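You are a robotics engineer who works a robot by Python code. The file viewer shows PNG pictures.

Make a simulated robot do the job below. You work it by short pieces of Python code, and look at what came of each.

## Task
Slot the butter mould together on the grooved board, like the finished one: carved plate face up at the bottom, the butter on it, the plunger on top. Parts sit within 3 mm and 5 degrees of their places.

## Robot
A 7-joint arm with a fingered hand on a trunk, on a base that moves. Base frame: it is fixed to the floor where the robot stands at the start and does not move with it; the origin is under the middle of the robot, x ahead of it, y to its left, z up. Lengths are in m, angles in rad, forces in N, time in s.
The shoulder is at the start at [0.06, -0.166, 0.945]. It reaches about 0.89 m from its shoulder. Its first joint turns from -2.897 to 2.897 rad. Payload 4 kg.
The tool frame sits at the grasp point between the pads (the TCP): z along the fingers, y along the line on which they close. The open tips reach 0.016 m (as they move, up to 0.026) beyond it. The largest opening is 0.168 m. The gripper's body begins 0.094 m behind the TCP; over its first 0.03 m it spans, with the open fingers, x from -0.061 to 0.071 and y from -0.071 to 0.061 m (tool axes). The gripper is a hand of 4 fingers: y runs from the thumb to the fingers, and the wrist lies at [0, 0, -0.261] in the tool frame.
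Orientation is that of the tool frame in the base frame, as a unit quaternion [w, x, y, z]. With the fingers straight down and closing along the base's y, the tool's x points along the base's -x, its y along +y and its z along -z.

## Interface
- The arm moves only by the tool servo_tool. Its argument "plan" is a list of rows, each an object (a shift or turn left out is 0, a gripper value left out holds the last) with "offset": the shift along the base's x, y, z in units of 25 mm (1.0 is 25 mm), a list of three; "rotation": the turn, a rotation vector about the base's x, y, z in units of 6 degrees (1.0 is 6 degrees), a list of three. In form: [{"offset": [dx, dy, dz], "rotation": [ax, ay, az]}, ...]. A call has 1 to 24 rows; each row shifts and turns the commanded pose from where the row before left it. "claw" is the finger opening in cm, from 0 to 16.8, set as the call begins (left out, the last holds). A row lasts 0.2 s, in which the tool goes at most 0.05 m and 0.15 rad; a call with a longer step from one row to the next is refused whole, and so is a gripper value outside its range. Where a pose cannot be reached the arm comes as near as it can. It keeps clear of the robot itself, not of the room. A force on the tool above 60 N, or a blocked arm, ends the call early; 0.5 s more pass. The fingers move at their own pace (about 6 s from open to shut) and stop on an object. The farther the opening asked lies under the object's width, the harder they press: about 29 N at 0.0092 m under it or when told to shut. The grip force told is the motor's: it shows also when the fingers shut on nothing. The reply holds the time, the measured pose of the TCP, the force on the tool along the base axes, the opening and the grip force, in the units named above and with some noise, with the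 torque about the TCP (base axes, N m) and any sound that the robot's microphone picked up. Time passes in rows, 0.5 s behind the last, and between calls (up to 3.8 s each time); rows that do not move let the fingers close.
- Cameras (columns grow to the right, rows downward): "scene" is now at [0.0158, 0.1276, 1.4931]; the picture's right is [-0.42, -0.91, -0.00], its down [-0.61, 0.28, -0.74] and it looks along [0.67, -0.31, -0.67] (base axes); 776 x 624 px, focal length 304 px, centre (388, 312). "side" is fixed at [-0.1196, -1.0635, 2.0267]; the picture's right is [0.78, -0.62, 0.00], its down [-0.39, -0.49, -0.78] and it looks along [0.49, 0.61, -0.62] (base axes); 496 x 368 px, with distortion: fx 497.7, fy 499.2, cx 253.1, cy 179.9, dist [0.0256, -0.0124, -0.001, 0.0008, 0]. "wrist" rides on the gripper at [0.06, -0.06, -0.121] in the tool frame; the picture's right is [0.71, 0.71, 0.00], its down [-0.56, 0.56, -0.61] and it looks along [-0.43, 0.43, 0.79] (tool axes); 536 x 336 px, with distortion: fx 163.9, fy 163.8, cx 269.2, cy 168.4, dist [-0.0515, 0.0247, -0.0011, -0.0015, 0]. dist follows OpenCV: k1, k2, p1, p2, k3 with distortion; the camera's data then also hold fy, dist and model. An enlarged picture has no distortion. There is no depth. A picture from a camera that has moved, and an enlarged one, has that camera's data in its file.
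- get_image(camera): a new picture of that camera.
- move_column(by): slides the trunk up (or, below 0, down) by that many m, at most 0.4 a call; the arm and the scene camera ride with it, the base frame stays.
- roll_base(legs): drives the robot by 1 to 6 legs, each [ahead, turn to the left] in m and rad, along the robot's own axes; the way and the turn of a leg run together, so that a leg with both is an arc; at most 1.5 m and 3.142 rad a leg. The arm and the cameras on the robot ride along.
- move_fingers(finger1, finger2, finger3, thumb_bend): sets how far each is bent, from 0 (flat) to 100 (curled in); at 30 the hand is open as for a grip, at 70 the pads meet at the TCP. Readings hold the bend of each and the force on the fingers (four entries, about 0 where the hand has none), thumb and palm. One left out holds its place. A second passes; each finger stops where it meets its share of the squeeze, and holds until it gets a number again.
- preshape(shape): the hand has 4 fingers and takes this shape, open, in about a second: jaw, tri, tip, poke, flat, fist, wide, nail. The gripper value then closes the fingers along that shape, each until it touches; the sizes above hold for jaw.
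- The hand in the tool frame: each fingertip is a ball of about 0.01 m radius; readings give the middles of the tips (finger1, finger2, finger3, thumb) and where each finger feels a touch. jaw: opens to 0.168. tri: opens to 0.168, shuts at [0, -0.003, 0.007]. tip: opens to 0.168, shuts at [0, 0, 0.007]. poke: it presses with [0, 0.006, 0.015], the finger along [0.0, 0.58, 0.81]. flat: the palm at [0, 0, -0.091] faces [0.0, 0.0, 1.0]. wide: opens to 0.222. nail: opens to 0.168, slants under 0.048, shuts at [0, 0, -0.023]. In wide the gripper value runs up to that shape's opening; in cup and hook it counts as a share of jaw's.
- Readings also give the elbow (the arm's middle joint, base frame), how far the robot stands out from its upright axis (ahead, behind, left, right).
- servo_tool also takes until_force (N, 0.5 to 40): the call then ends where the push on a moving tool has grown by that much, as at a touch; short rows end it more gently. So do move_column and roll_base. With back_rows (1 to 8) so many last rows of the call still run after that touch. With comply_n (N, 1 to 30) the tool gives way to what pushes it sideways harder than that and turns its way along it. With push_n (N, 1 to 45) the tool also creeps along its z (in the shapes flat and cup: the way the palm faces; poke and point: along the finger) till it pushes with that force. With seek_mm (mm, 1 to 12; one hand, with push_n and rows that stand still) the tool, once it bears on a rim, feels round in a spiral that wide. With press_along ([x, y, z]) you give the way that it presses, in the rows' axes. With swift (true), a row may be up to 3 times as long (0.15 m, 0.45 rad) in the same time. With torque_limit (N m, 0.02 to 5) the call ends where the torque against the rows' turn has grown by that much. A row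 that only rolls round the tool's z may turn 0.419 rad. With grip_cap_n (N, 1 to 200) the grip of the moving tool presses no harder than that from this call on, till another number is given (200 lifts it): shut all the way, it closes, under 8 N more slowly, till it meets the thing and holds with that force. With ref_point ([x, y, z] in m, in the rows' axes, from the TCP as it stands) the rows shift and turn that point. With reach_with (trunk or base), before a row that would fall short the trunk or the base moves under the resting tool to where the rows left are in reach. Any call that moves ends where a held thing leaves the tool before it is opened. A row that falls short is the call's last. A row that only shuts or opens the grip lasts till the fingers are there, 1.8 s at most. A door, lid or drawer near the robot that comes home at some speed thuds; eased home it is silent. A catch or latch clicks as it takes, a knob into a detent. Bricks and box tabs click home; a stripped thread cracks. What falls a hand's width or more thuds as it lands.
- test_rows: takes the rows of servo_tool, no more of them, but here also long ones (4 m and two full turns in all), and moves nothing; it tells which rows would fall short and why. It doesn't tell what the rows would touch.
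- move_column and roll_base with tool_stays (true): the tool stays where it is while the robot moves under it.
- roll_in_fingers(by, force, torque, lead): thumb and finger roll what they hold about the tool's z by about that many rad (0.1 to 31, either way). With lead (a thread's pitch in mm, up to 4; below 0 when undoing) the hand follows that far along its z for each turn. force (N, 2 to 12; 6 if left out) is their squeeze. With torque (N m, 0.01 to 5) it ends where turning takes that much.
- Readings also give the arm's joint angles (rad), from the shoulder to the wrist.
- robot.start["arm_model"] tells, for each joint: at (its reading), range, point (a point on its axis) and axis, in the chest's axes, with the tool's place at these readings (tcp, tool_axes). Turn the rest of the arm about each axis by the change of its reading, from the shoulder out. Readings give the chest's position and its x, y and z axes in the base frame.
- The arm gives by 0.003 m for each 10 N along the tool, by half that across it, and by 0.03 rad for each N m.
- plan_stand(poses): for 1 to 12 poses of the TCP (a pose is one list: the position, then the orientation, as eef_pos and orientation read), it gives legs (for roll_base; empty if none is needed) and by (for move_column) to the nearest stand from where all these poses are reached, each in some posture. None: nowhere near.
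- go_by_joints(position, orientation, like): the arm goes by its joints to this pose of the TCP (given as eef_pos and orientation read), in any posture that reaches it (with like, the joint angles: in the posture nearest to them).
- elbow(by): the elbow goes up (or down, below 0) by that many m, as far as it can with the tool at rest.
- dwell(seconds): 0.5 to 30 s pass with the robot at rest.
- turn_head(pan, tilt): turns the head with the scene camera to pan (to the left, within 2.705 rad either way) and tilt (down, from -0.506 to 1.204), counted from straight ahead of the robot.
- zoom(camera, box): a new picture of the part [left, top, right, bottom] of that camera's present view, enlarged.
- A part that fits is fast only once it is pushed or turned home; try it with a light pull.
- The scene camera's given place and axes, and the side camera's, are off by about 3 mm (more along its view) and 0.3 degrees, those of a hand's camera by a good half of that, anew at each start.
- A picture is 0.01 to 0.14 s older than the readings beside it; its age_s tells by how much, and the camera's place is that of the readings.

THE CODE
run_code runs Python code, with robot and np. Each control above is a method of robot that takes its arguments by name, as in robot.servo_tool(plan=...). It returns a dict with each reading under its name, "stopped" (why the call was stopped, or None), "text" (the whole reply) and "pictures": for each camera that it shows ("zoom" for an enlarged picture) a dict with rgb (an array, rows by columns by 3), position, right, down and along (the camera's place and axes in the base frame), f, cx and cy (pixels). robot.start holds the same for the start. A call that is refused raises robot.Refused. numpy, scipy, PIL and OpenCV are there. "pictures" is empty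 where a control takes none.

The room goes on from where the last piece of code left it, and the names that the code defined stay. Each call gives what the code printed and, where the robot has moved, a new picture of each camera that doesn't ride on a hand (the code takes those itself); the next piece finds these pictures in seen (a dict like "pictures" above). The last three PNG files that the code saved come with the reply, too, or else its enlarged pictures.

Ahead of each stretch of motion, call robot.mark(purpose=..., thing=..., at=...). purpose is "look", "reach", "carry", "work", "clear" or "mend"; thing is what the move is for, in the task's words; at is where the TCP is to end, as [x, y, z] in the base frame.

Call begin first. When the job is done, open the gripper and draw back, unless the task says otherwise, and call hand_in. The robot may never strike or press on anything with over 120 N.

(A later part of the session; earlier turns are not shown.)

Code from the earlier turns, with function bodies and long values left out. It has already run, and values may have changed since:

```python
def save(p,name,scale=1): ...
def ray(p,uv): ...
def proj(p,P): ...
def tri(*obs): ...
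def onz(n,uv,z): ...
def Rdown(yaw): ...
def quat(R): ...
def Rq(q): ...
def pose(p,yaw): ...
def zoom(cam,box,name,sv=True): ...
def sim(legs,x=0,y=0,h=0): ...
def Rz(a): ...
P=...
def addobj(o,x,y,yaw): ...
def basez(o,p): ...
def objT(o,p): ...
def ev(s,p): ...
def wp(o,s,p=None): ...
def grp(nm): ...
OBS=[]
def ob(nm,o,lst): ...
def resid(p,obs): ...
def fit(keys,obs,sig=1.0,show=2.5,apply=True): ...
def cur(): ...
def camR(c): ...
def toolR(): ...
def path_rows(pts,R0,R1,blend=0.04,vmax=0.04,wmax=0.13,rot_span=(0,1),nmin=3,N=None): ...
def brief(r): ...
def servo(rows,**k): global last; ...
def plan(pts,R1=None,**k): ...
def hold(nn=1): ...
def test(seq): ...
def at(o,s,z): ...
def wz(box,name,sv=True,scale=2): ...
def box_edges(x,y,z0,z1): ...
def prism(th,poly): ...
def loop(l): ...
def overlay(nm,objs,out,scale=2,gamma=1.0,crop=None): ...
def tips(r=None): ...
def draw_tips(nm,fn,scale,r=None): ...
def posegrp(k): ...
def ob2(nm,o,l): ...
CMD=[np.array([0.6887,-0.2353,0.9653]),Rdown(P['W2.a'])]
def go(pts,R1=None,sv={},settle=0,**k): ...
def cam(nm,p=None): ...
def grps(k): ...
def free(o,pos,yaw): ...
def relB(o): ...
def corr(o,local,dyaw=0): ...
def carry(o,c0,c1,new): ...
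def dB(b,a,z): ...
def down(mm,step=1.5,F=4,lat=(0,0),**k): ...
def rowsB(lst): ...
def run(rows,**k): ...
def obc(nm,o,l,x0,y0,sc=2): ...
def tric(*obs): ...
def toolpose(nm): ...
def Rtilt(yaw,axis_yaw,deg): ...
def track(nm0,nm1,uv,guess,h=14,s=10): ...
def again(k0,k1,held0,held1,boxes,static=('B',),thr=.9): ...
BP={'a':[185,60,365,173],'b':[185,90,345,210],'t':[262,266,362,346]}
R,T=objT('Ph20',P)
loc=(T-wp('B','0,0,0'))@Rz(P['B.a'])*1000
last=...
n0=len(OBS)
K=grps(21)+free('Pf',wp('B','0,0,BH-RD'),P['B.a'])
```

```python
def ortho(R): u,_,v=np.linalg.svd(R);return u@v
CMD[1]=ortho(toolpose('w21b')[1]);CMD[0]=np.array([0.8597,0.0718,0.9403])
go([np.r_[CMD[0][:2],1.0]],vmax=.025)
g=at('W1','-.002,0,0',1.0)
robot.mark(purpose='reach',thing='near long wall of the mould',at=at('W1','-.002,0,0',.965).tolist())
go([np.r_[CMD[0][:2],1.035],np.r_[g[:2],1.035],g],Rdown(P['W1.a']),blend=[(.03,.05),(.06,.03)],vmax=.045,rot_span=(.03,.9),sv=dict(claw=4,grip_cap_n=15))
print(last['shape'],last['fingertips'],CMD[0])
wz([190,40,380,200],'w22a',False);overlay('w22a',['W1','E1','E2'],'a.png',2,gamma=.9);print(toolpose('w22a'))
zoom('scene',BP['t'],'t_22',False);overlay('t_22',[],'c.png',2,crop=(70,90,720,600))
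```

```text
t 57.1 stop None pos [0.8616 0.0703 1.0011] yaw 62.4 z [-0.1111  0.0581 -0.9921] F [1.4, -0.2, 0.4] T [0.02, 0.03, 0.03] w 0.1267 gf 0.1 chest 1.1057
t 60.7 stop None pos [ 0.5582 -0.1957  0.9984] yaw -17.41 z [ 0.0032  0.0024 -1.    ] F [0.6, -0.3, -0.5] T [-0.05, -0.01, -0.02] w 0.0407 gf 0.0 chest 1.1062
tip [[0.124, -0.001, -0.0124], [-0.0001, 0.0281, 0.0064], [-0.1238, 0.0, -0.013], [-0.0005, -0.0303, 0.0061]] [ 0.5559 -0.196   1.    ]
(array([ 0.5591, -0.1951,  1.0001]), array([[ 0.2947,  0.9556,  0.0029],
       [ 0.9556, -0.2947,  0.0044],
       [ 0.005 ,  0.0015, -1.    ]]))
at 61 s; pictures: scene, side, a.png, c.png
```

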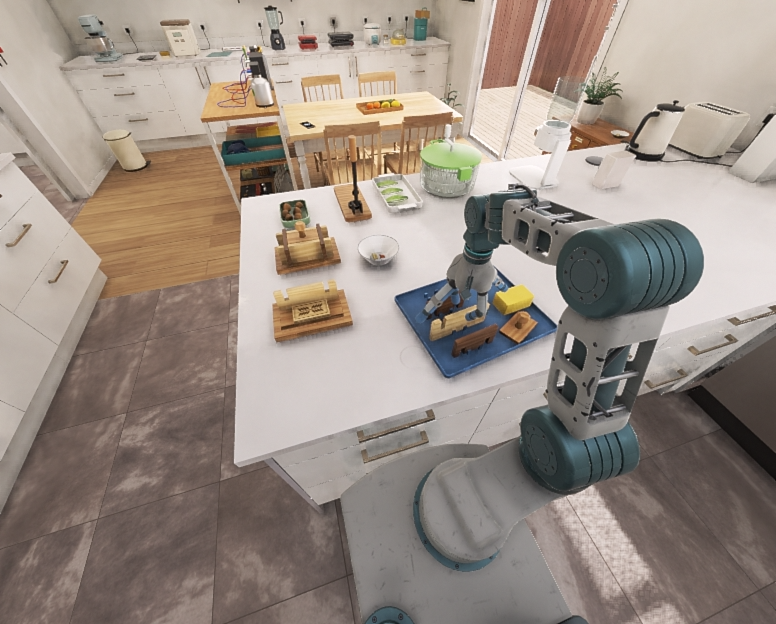

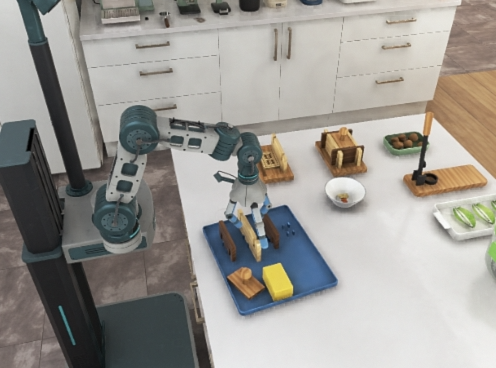

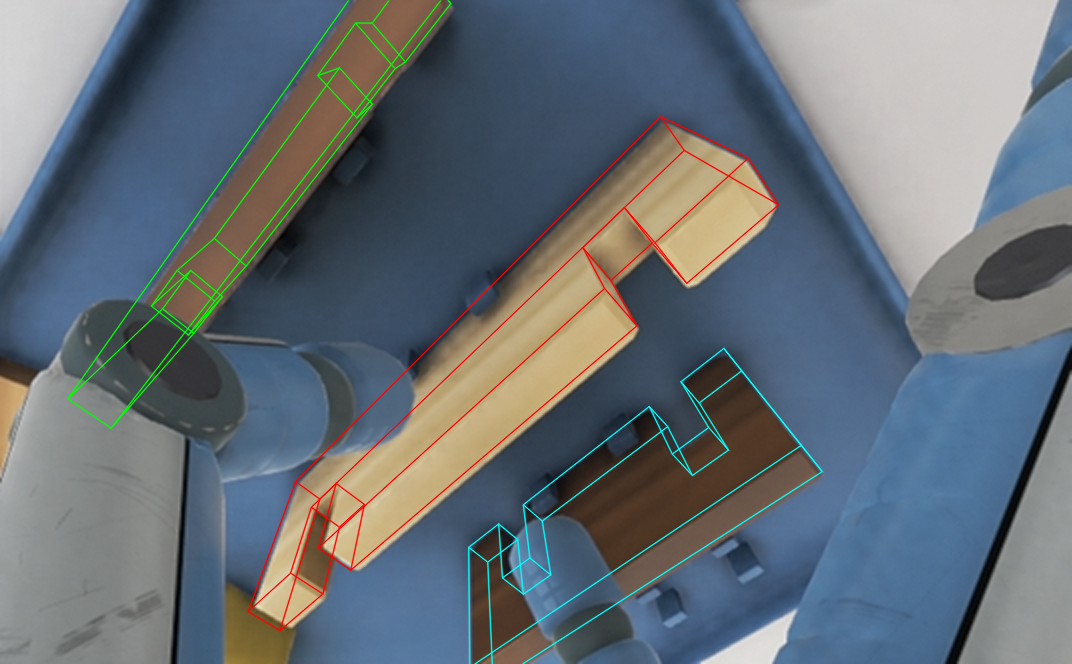

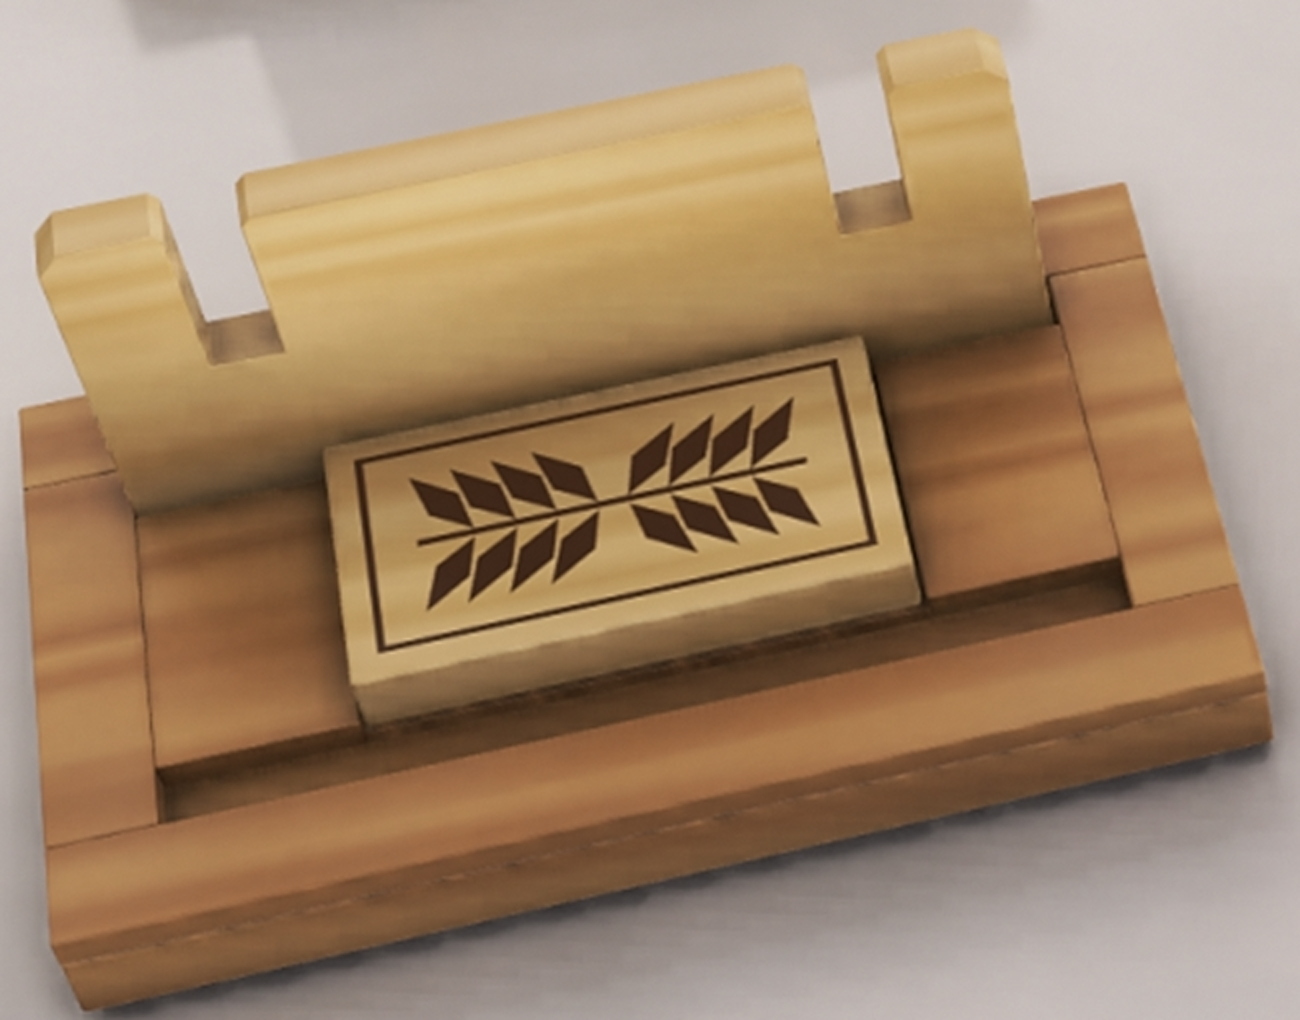

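```python
CMD[0]=np.array([0.5580,-0.1953,0.9997])
go([at('W1','-.002,0,0',.9655)],vmax=.015)
print(CMD[0])
run(hold(1),claw=0,grip_cap_n=15);print(last['touch'],last['finger forces'],last['fingertips'])
wz([190,40,380,220],'w23a',False);overlay('w23a',['W1','E1','E2'],'a.png',2,gamma=.9);print(toolpose('w23a')[0])
```

```text
t 61.6 stop None pos [ 0.5557 -0.1957  0.9643] yaw -17.41 z [ 0.002  0.004 -1.   ] F [-0.5, -0.1, 0.5] T [0.0, 0.03, -0.01] w 0.0407 gf 0.1 chest 1.1062
[ 0.5559 -0.196   0.9655]
t 63.7 stop None pos [ 0.5558 -0.1956  0.9642] yaw -17.41 z [ 0.002  0.004 -1.   ] F [0.0, -0.6, 0.2] T [0.02, 0.02, 0.03] w 0.0092 gf 14.7 chest 1.1061
[None, [0.0001, 0.0092, 0.0054], None, [0.0002, -0.0027, 0.0058]] [0.0, 13.4, 0.1, 0.0, 13.4, 0.0] [[0.1125, -0.0003, -0.0041], [-0.0004, 0.0154, 0.0066], [-0.1123, 0.0004, -0.004], [-0.0006, -0.0104, 0.0057]]
[ 0.5569 -0.1959  0.9659]
at 64 s; pictures: scene, side, a.png
```

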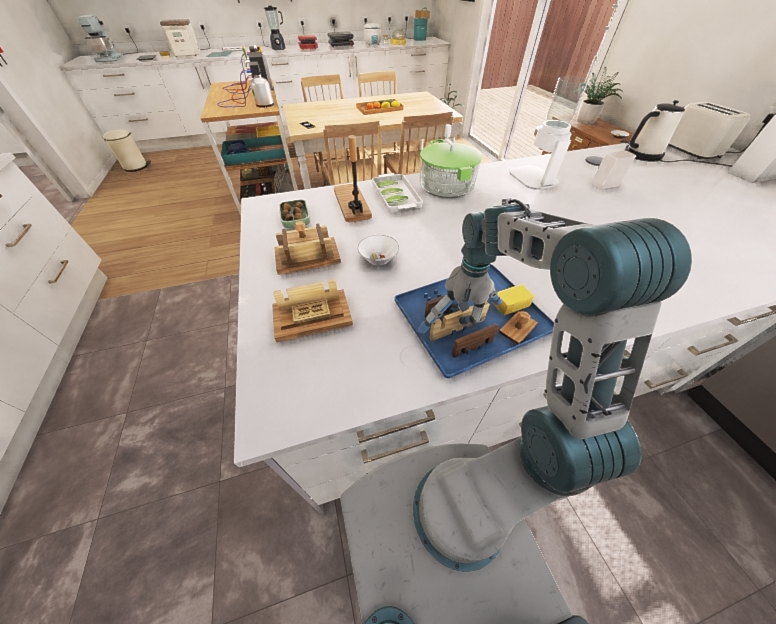

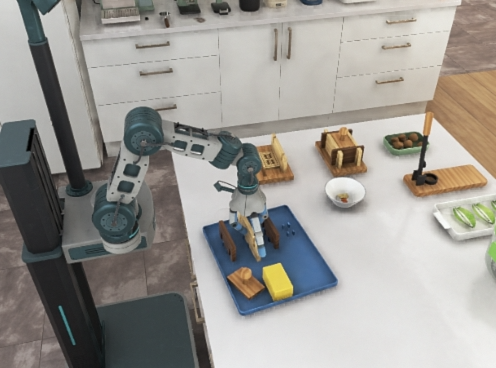

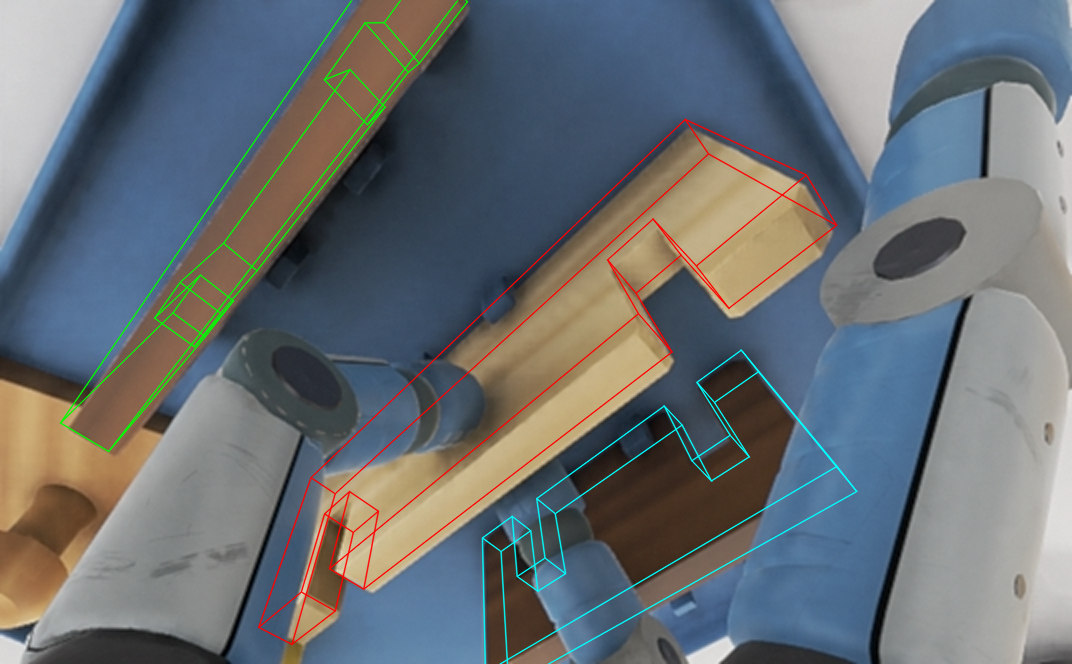

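```python
tgt=at('B','-.0405,0,0',.999)
robot.mark(purpose='carry',thing='near long wall, to the near groove of the board',at=at('B','-.0398,0,0',.976).tolist())
go([np.r_[CMD[0][:2],1.047],np.r_[tgt[:2],1.04],tgt],Rdown(P['B.a']),blend=[(.045,.04),(.06,.035)],vmax=.034,rot_span=(.2,.9),settle=1)
print(last['fingertips'],last['touch'],last['finger forces'])
BW={'a':[250,45,400,139],'b':[150,85,300,215],'t':[262,276,362,356]}
def shots(k,boxes):
    for suf,b in boxes.items():
        if suf=='t': zoom('scene',b,f't_{k}',False)
        else: wz(b,f'w{k}{suf}',False)
shots(24,BW)
overlay('w24a',[],'a.png',2,gamma=.8);overlay('w24b',[],'b.png',2,gamma=.8);overlay('t_24',[],'c.png',2,crop=(60,60,720,530))
```

```text
t 67.9 stop None pos [0.8305 0.0887 0.999 ] yaw -25.58 z [ 0.0011 -0.0017 -1.    ] F [0.0, 0.3, -0.3] T [0.02, 0.01, 0.01] w 0.0095 gf 15.0 chest 1.1055
[[0.0983, -0.0001, 0.0045], [-0.0004, 0.0154, 0.0066], [-0.1001, 0.0, 0.0034], [-0.0006, -0.0104, 0.0057]] [[0.0838, -0.0004, -0.0129], [0.0003, 0.0093, 0.006], [-0.0848, 0.0001, -0.0104], [0.0004, -0.003, 0.0063]] [1.5, 13.4, 1.9, 0.0, 12.8, 0.0]
at 68 s; pictures: scene, side, a.png, b.png, c.png
```

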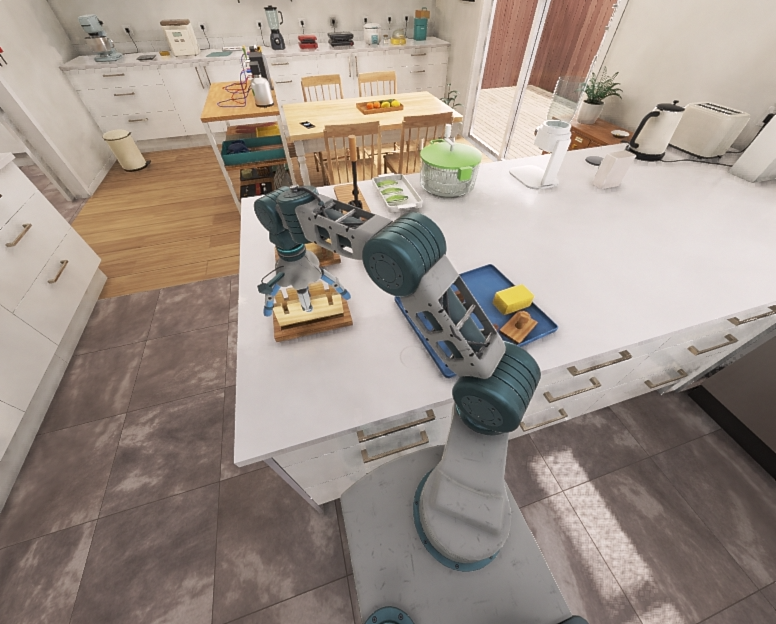

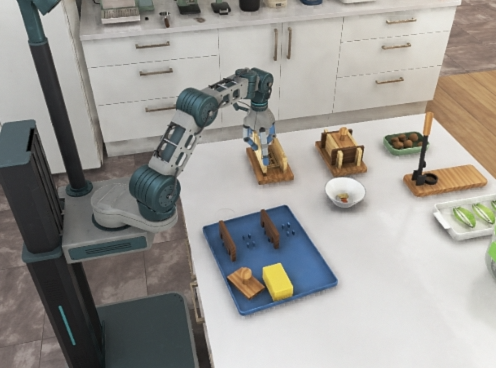

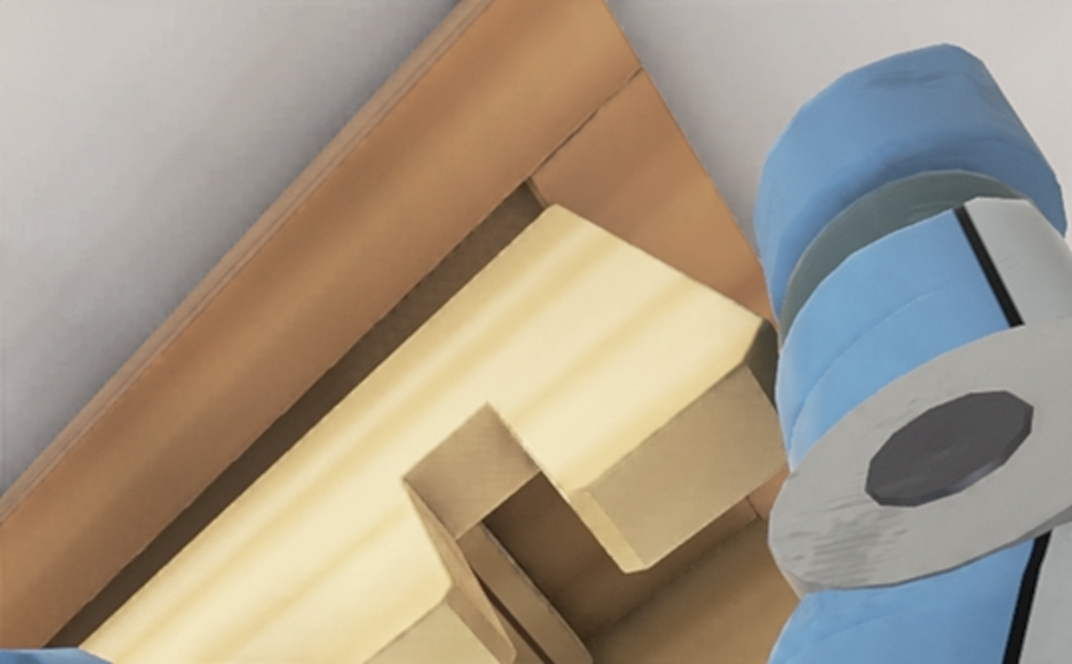

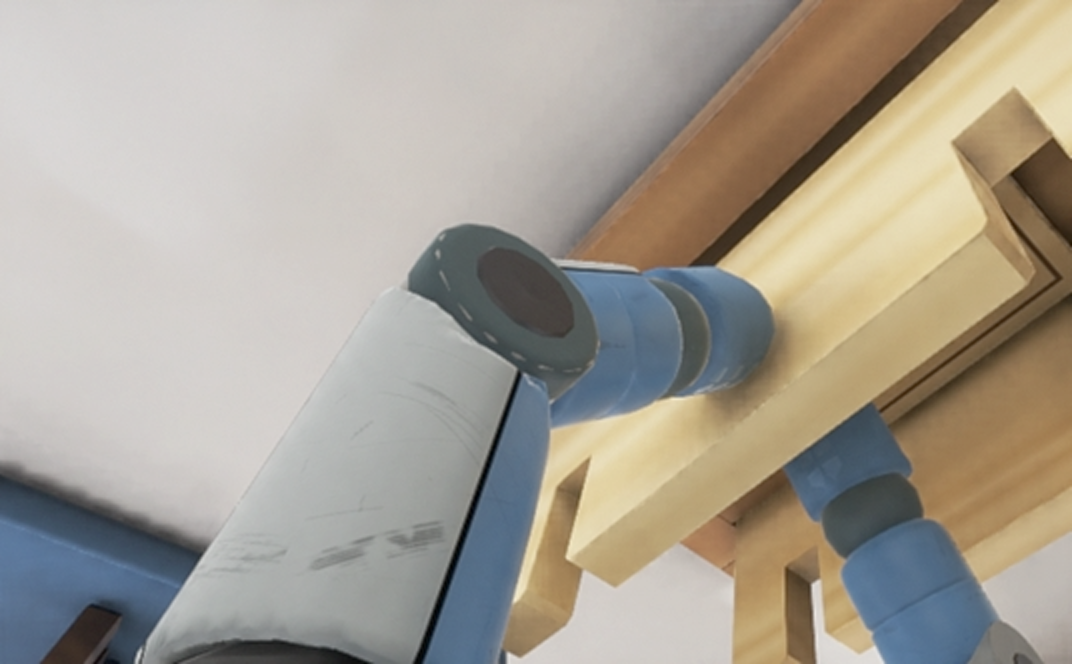

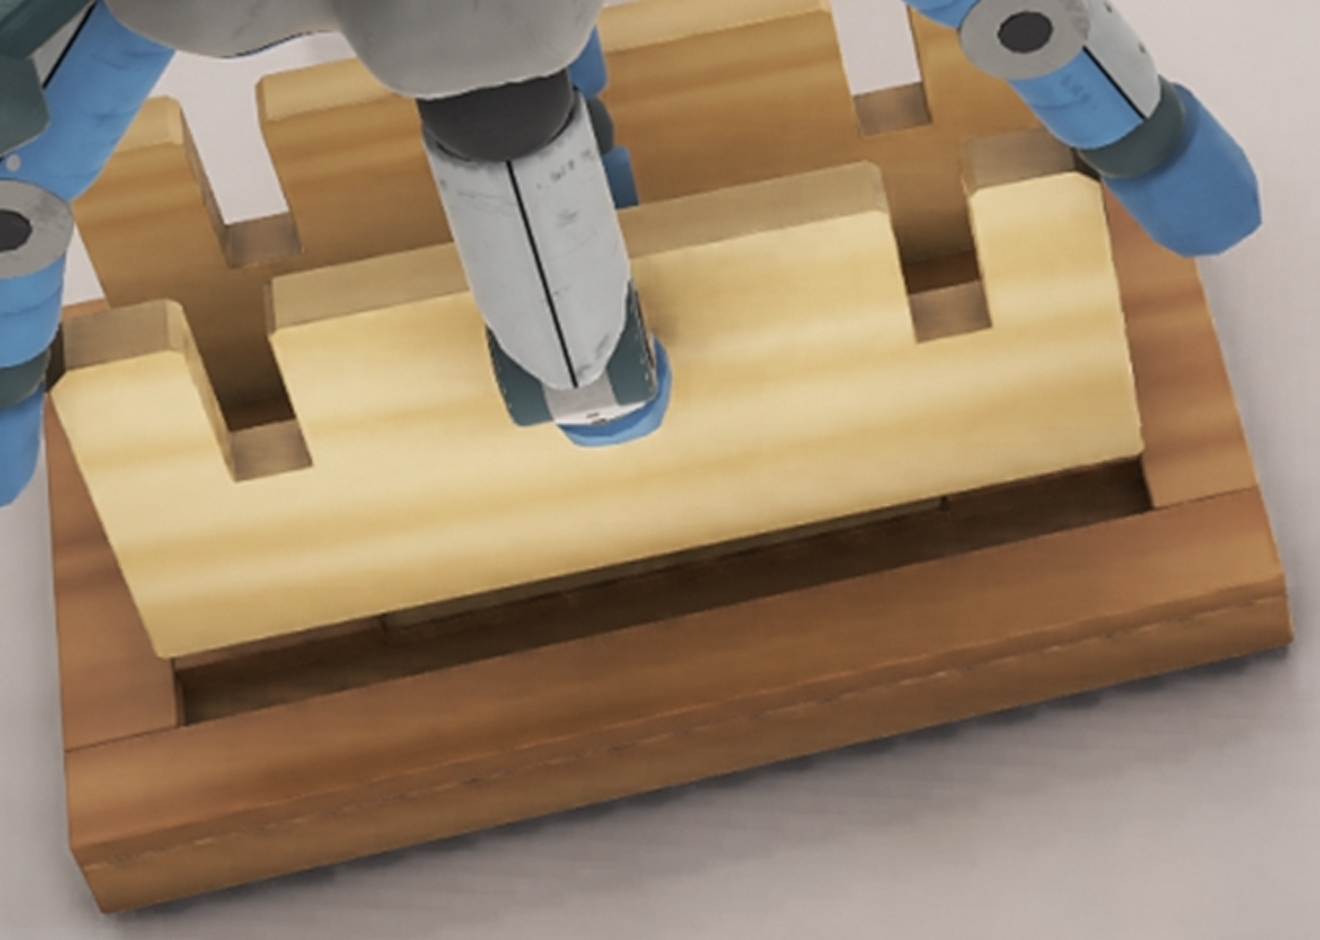

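```python
n0=len(OBS);K=grps(24)+free('Wh24',at('B','-.036,0,0',.94),P['B.a'])
ob2('w24a','B',[('-GW,GL,BH',529,177),('-GW,BL,BH',643,66)])
ob2('w24a','Wh24',[('-WT,WL,WC',554,203),('-WT,S2,SZ',488,402),('-WT,S1,SZ',402,478),('WT,S2,SZ',542,470),('WT,S1,SZ',455,540)])
ob2('w24b','Wh24',[('-WT,-S1,SZ',591,457),('-WT,-S2,SZ',557,488),('WT,-S1+C,WH',616,588)])
obc('t_24','Wh24',[('-WT,WL,WC',160,660),('-WT,-WL,WC',1144,453),('-WT,S2,SZ',235,482),('-WT,S1,SZ',313,466),('-WT,-S1,SZ',918,343),('-WT,-S2,SZ',993,327),('WT,S2,SZ',229,432),('WT,-S1,SZ',908,295)],60,60)
obc('t_24','B',[('-GW,-GL,BH',1154,509),('-GW,GL,BH',180,725),('-GW,BL,BH',65,751),('-GW,-BL,BH',1261,485),('-BW,BL,BH',70,846),('-BW,BL,0',103,914),('-BW,-BL,0',1294,641)],60,60)
_=fit(K,OBS[n0:]);relB('Wh24');print(CMD[0],toolpose('w24b')[0])
```

```text
rms 0.52
cp24_0=0.4±0.4; cp24_1=-0.8±0.4; cp24_2=1.0±0.6; cp24_3=-0.02±0.10°; cp24_4=0.01±0.10°; cp24_5=0.09±0.11°; cq24_0=-0.0±0.2; cq24_1=-0.1±0.1; cq24_2=0.1±0.4; Wh24.x=832.7±0.4; Wh24.y=88.4±0.2; Wh24.z=940.3±0.5; Wh24.a=-25.53±0.19°; Wh24.r=0.71±0.21°; Wh24.p=0.46±0.40°
Wh24 in board frame mm [-38.33  -0.9   37.21] rot deg [ 0.71  0.46 -0.11]
[0.8311 0.0902 0.999 ] [0.8299 0.0899 1.0011]
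at 68 s; pictures: none, as the robot has not moved
```

```python
p1,R1=corr('Wh24',[-.0370,0,.0230])
run(path_rows([CMD[0],p1],CMD[1],R1,N=5),until_force=3)
again(24,25,'Wh24','Wh25',BW)
overlay('w25a',[],'a.png',2,gamma=.8);overlay('t_25',[],'c.png',2,crop=(60,160,720,530))
```

```text
t 69.4 stop None pos [0.8313 0.0905 0.9857] yaw -25.48 z [ 0.003  -0.0123 -0.9999] F [1.4, 0.2, -0.2] T [0.02, 0.01, -0.01] w 0.0095 gf 15.0 chest 1.1055
tracked {('w25a', 'B'): 1, ('w25a', 'Wh25'): 5, ('w25b', 'Wh25'): 3, ('t_25', 'Wh25'): 6, ('t_25', 'B'): 5}
rms 0.54
cp25_0=1.1±0.5; cp25_1=-0.1±0.3; cp25_2=0.2±0.4; cp25_3=-0.02±0.09°; cp25_4=0.08±0.12°; cp25_5=0.10±0.11°; cq25_0=-0.2±0.2; cq25_1=0.1±0.2; cq25_2=0.0±0.4; Wh25.x=835.0±0.5; Wh25.y=88.9±0.2; Wh25.z=926.4±0.5; Wh25.a=-25.35±0.23°; Wh25.r=0.21±0.27°; Wh25.p=-0.56±0.54°
Wh25 in board frame mm [-36.41   0.48  23.27] rot deg [ 0.21 -0.56  0.07]
at 69 s; pictures: scene, side, a.png, c.png
```

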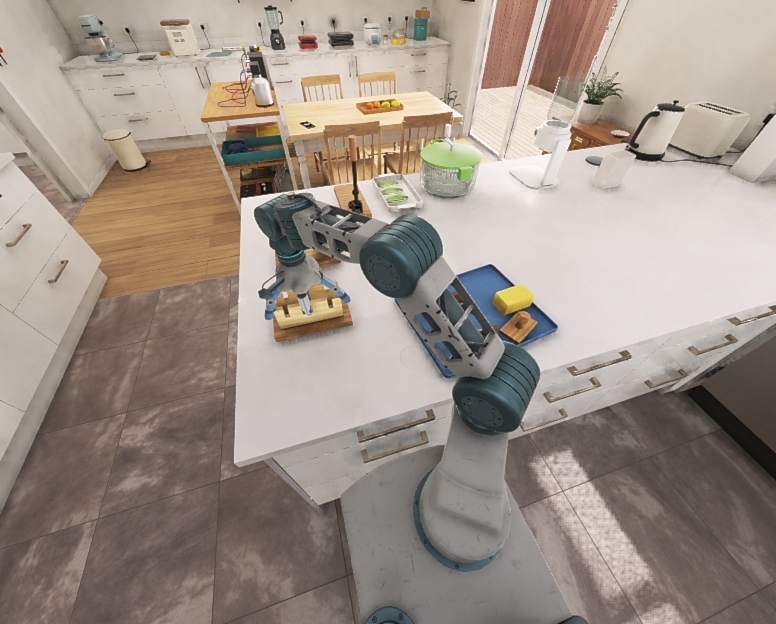

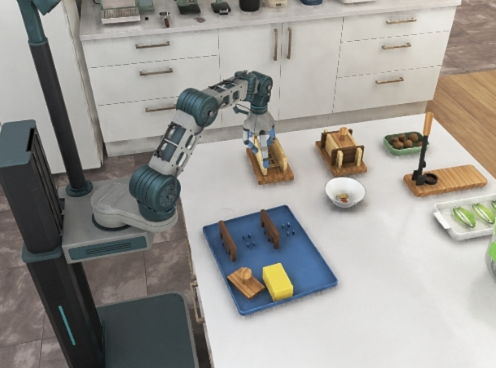

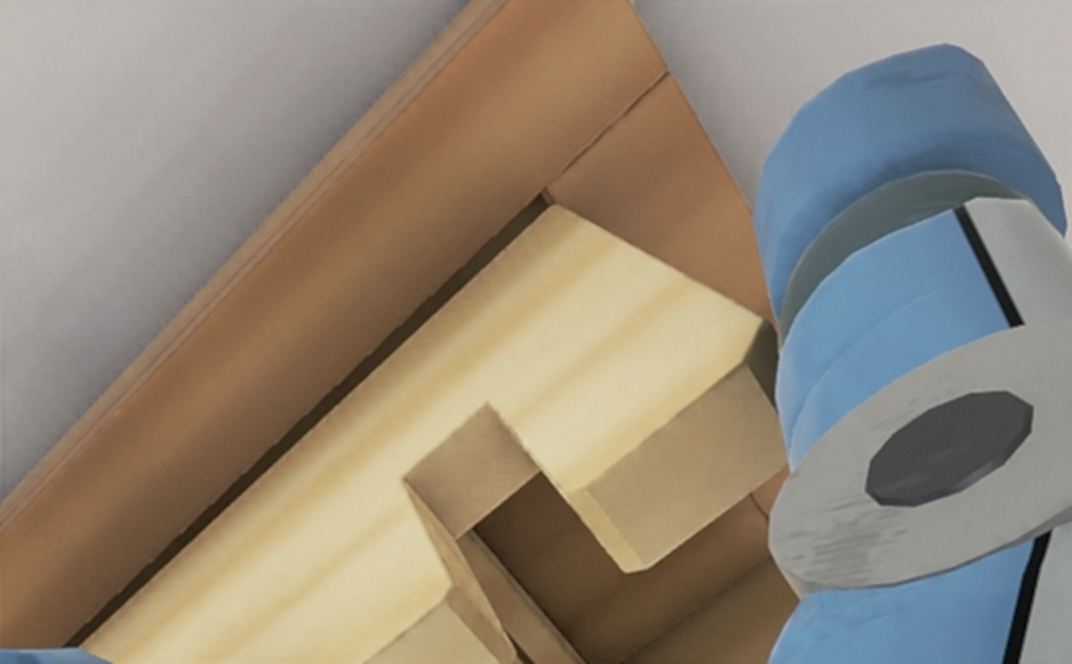

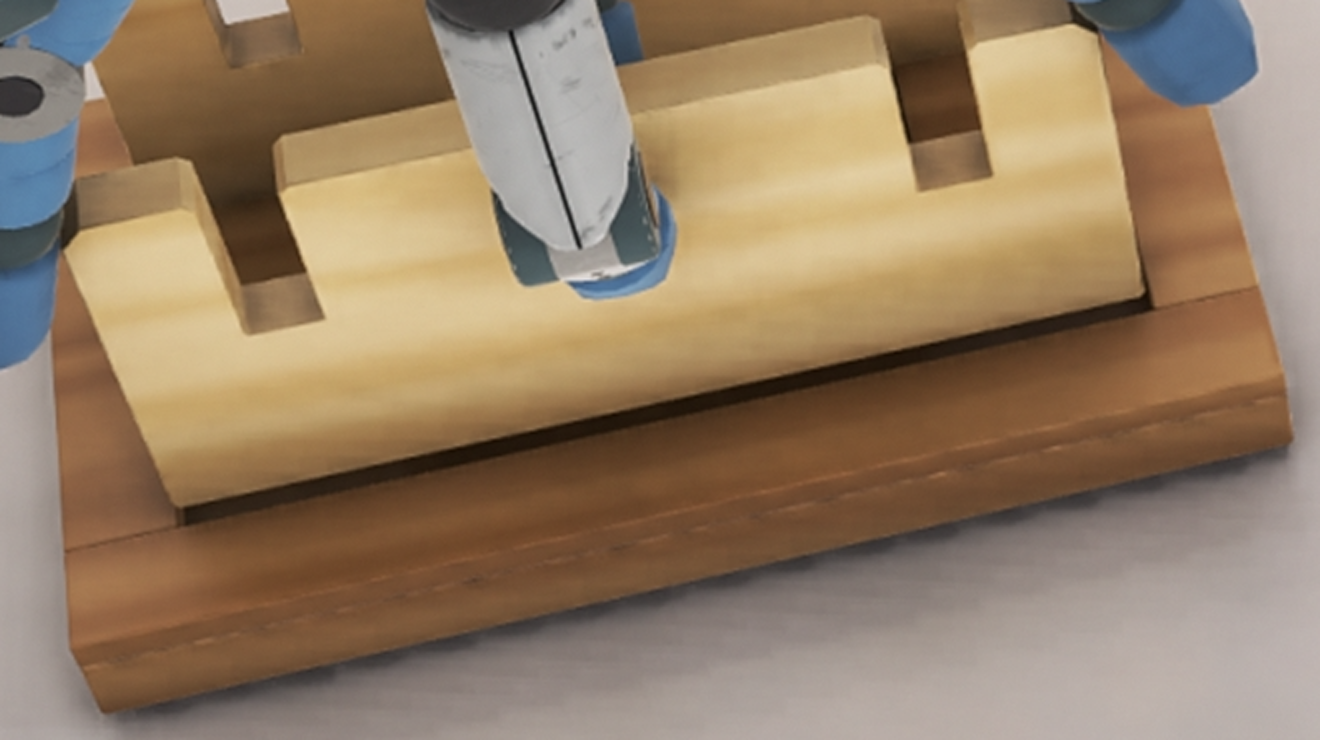

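```python
run(rowsB([((-.3,-.15,-1),(0,0,0))]*2+[((0,0,-1.4),(0,0,0))]*9),until_force=5)
again(25,26,'Wh25','Wh26',BW)
overlay('w26a',[],'a.png',2,gamma=.8);overlay('t_26',[],'c.png',2,crop=(60,160,720,530))
```

```text
t 72.0 stop stopped in row 10: the force on the tool changed by as much as was asked; the commanded pose now lies on the row's line, as far along as the tool got pos [0.8313 0.0903 0.9765] yaw -25.48 z [ 0.0041 -0.014  -0.9999] F [0.1, -0.5, 0.7] T [-0.01, 0.01, 0.01] w 0.0096 gf 15.1 chest 1.1055
tracked {('w26a', 'B'): 1, ('w26a', 'Wh26'): 5, ('w26b', 'Wh26'): 3, ('t_26', 'Wh26'): 6, ('t_26', 'B'): 5}
rms 1.41
   ('w26a', 'Wh26', '-WT,WL,WC') [-7.6 -0.3]
cp26_0=0.6±0.4; cp26_1=-0.2±0.3; cp26_2=0.2±0.4; cp26_3=0.04±0.10°; cp26_4=0.04±0.11°; cp26_5=0.15±0.13°; cq26_0=-0.2±0.2; cq26_1=-0.0±0.2; cq26_2=0.1±0.4; Wh26.x=835.2±0.6; Wh26.y=88.7±0.2; Wh26.z=917.5±0.5; Wh26.a=-25.55±0.28°; Wh26.r=-0.02±0.35°; Wh26.p=-1.81±0.79°
Wh26 in board frame mm [-36.15   0.4   14.42] rot deg [-0.02 -1.81 -0.13]
at 72 s; pictures: scene, side, a.png, c.png
```

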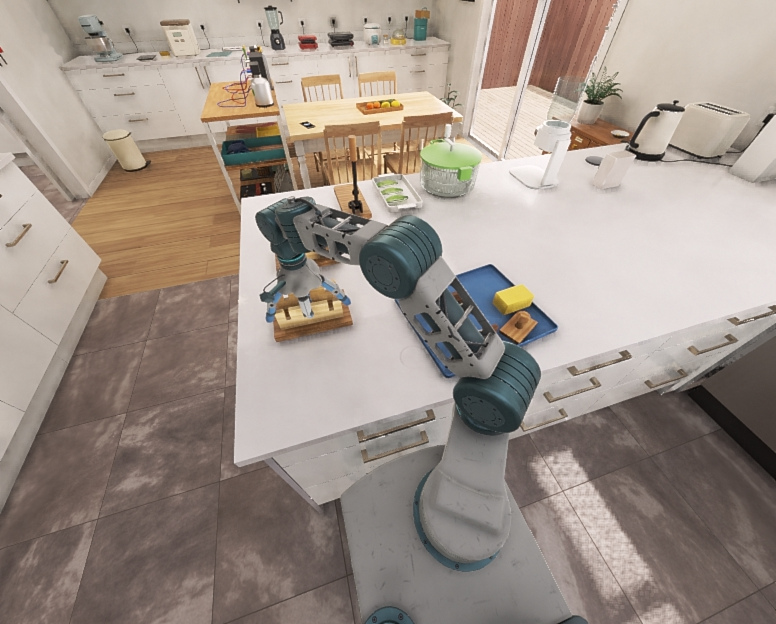

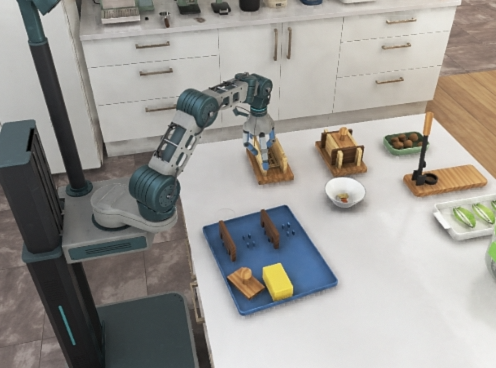

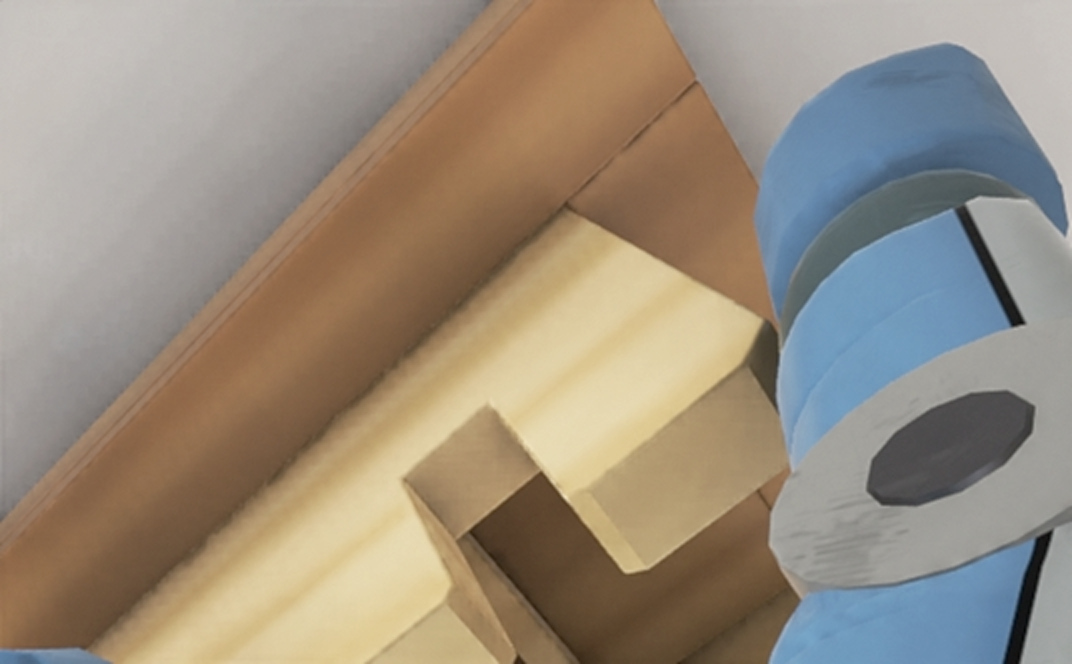

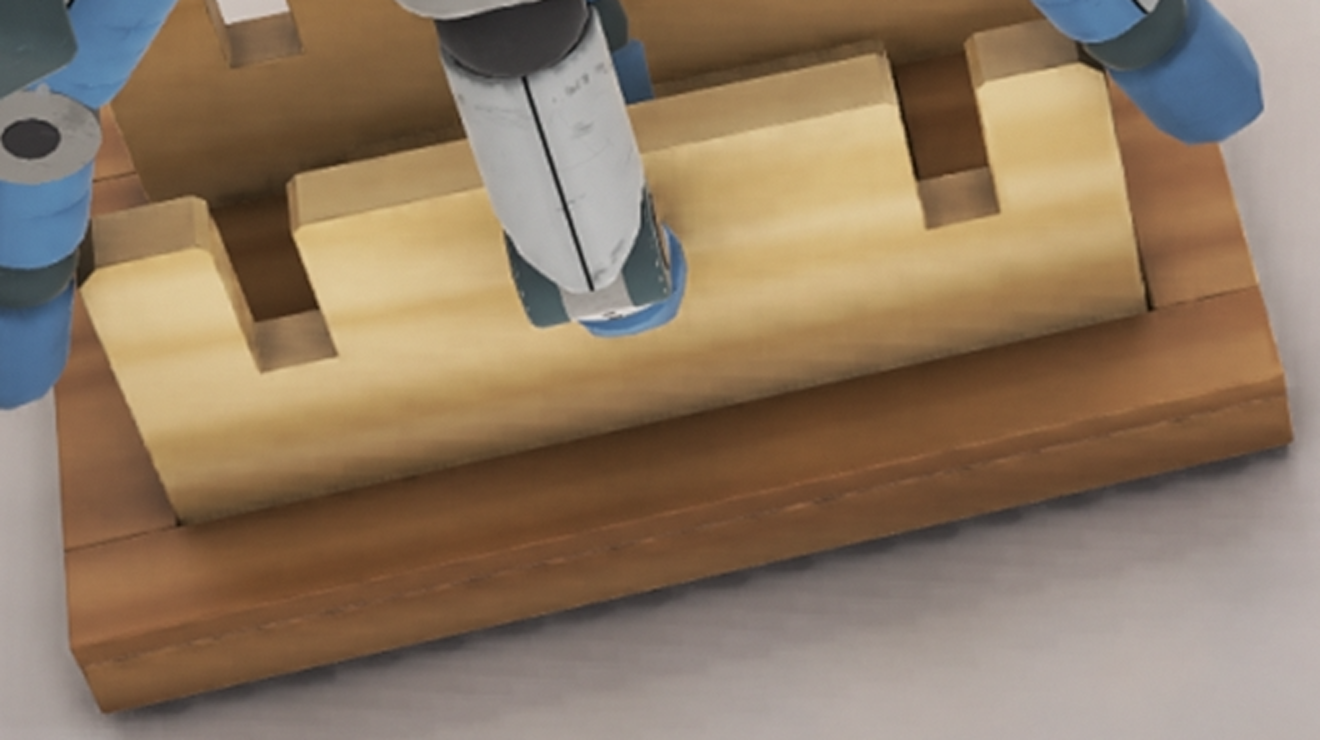

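```python
OBS[:]=[o for o in OBS if not(o[0]=='w26a' and o[2]=='-WT,WL,WC')]
robot.mark(purpose='clear',thing='near long wall',at=(CMD[0]+[0,0,.04]).tolist())
run(hold(4)+path_rows([CMD[0],CMD[0]+[0,0,.04]],CMD[1],CMD[1],N=3),claw=4)
g=at('U2','0,-.001,0',.99)
robot.mark(purpose='reach',thing='butter',at=at('U2','0,-.001,0',.943).tolist())
go([np.r_[CMD[0][:2],1.04],np.r_[g[:2],1.03],g],Rdown(P['U2.a']+np.pi/2),blend=[(.02,.05),(.06,.035)],vmax=.045,rot_span=(.03,.88),sv=dict(claw=11.6,grip_cap_n=7))
print(last['fingertips'],CMD[0])
wz([170,70,380,220],'w27a',False);overlay('w27a',['U2'],'a.png',2,gamma=.9);print(toolpose('w27a'))
zoom('side',[220,215,330,315],'d_27',False);overlay('d_27',['U2','Q'],'b.png',2)
zoom('scene',BP['t'],'t_27',False);overlay('t_27',[],'c.png',2,crop=(70,90,720,600))
```

```text
t 74.7 stop None pos [0.8304 0.0898 1.0168] yaw -25.48 z [ 0.0041 -0.014  -0.9999] F [0.1, -0.1, 0.0] T [-0.01, 0.0, -0.02] w 0.0411 gf 0.1 chest 1.1055
t 78.9 stop None pos [ 0.512  -0.3879  0.9883] yaw 71.36 z [ 0.001   0.0059 -1.    ] F [-0.2, -0.1, -0.5] T [0.0, -0.02, -0.01] w 0.1163 gf 0.0 chest 1.1056
[[0.1239, 0.0, -0.013], [-0.0003, 0.0673, 0.007], [-0.1239, 0.0002, -0.0123], [0.0006, -0.0671, 0.007]] [ 0.5126 -0.386   0.99  ]
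(array([ 0.5121, -0.3879,  0.9902]), array([[-0.947 ,  0.3211,  0.0004],
       [ 0.3211,  0.947 ,  0.0064],
       [ 0.0016,  0.0063, -1.    ]]))
at 79 s; pictures: scene, side, a.png, b.png, c.png
```

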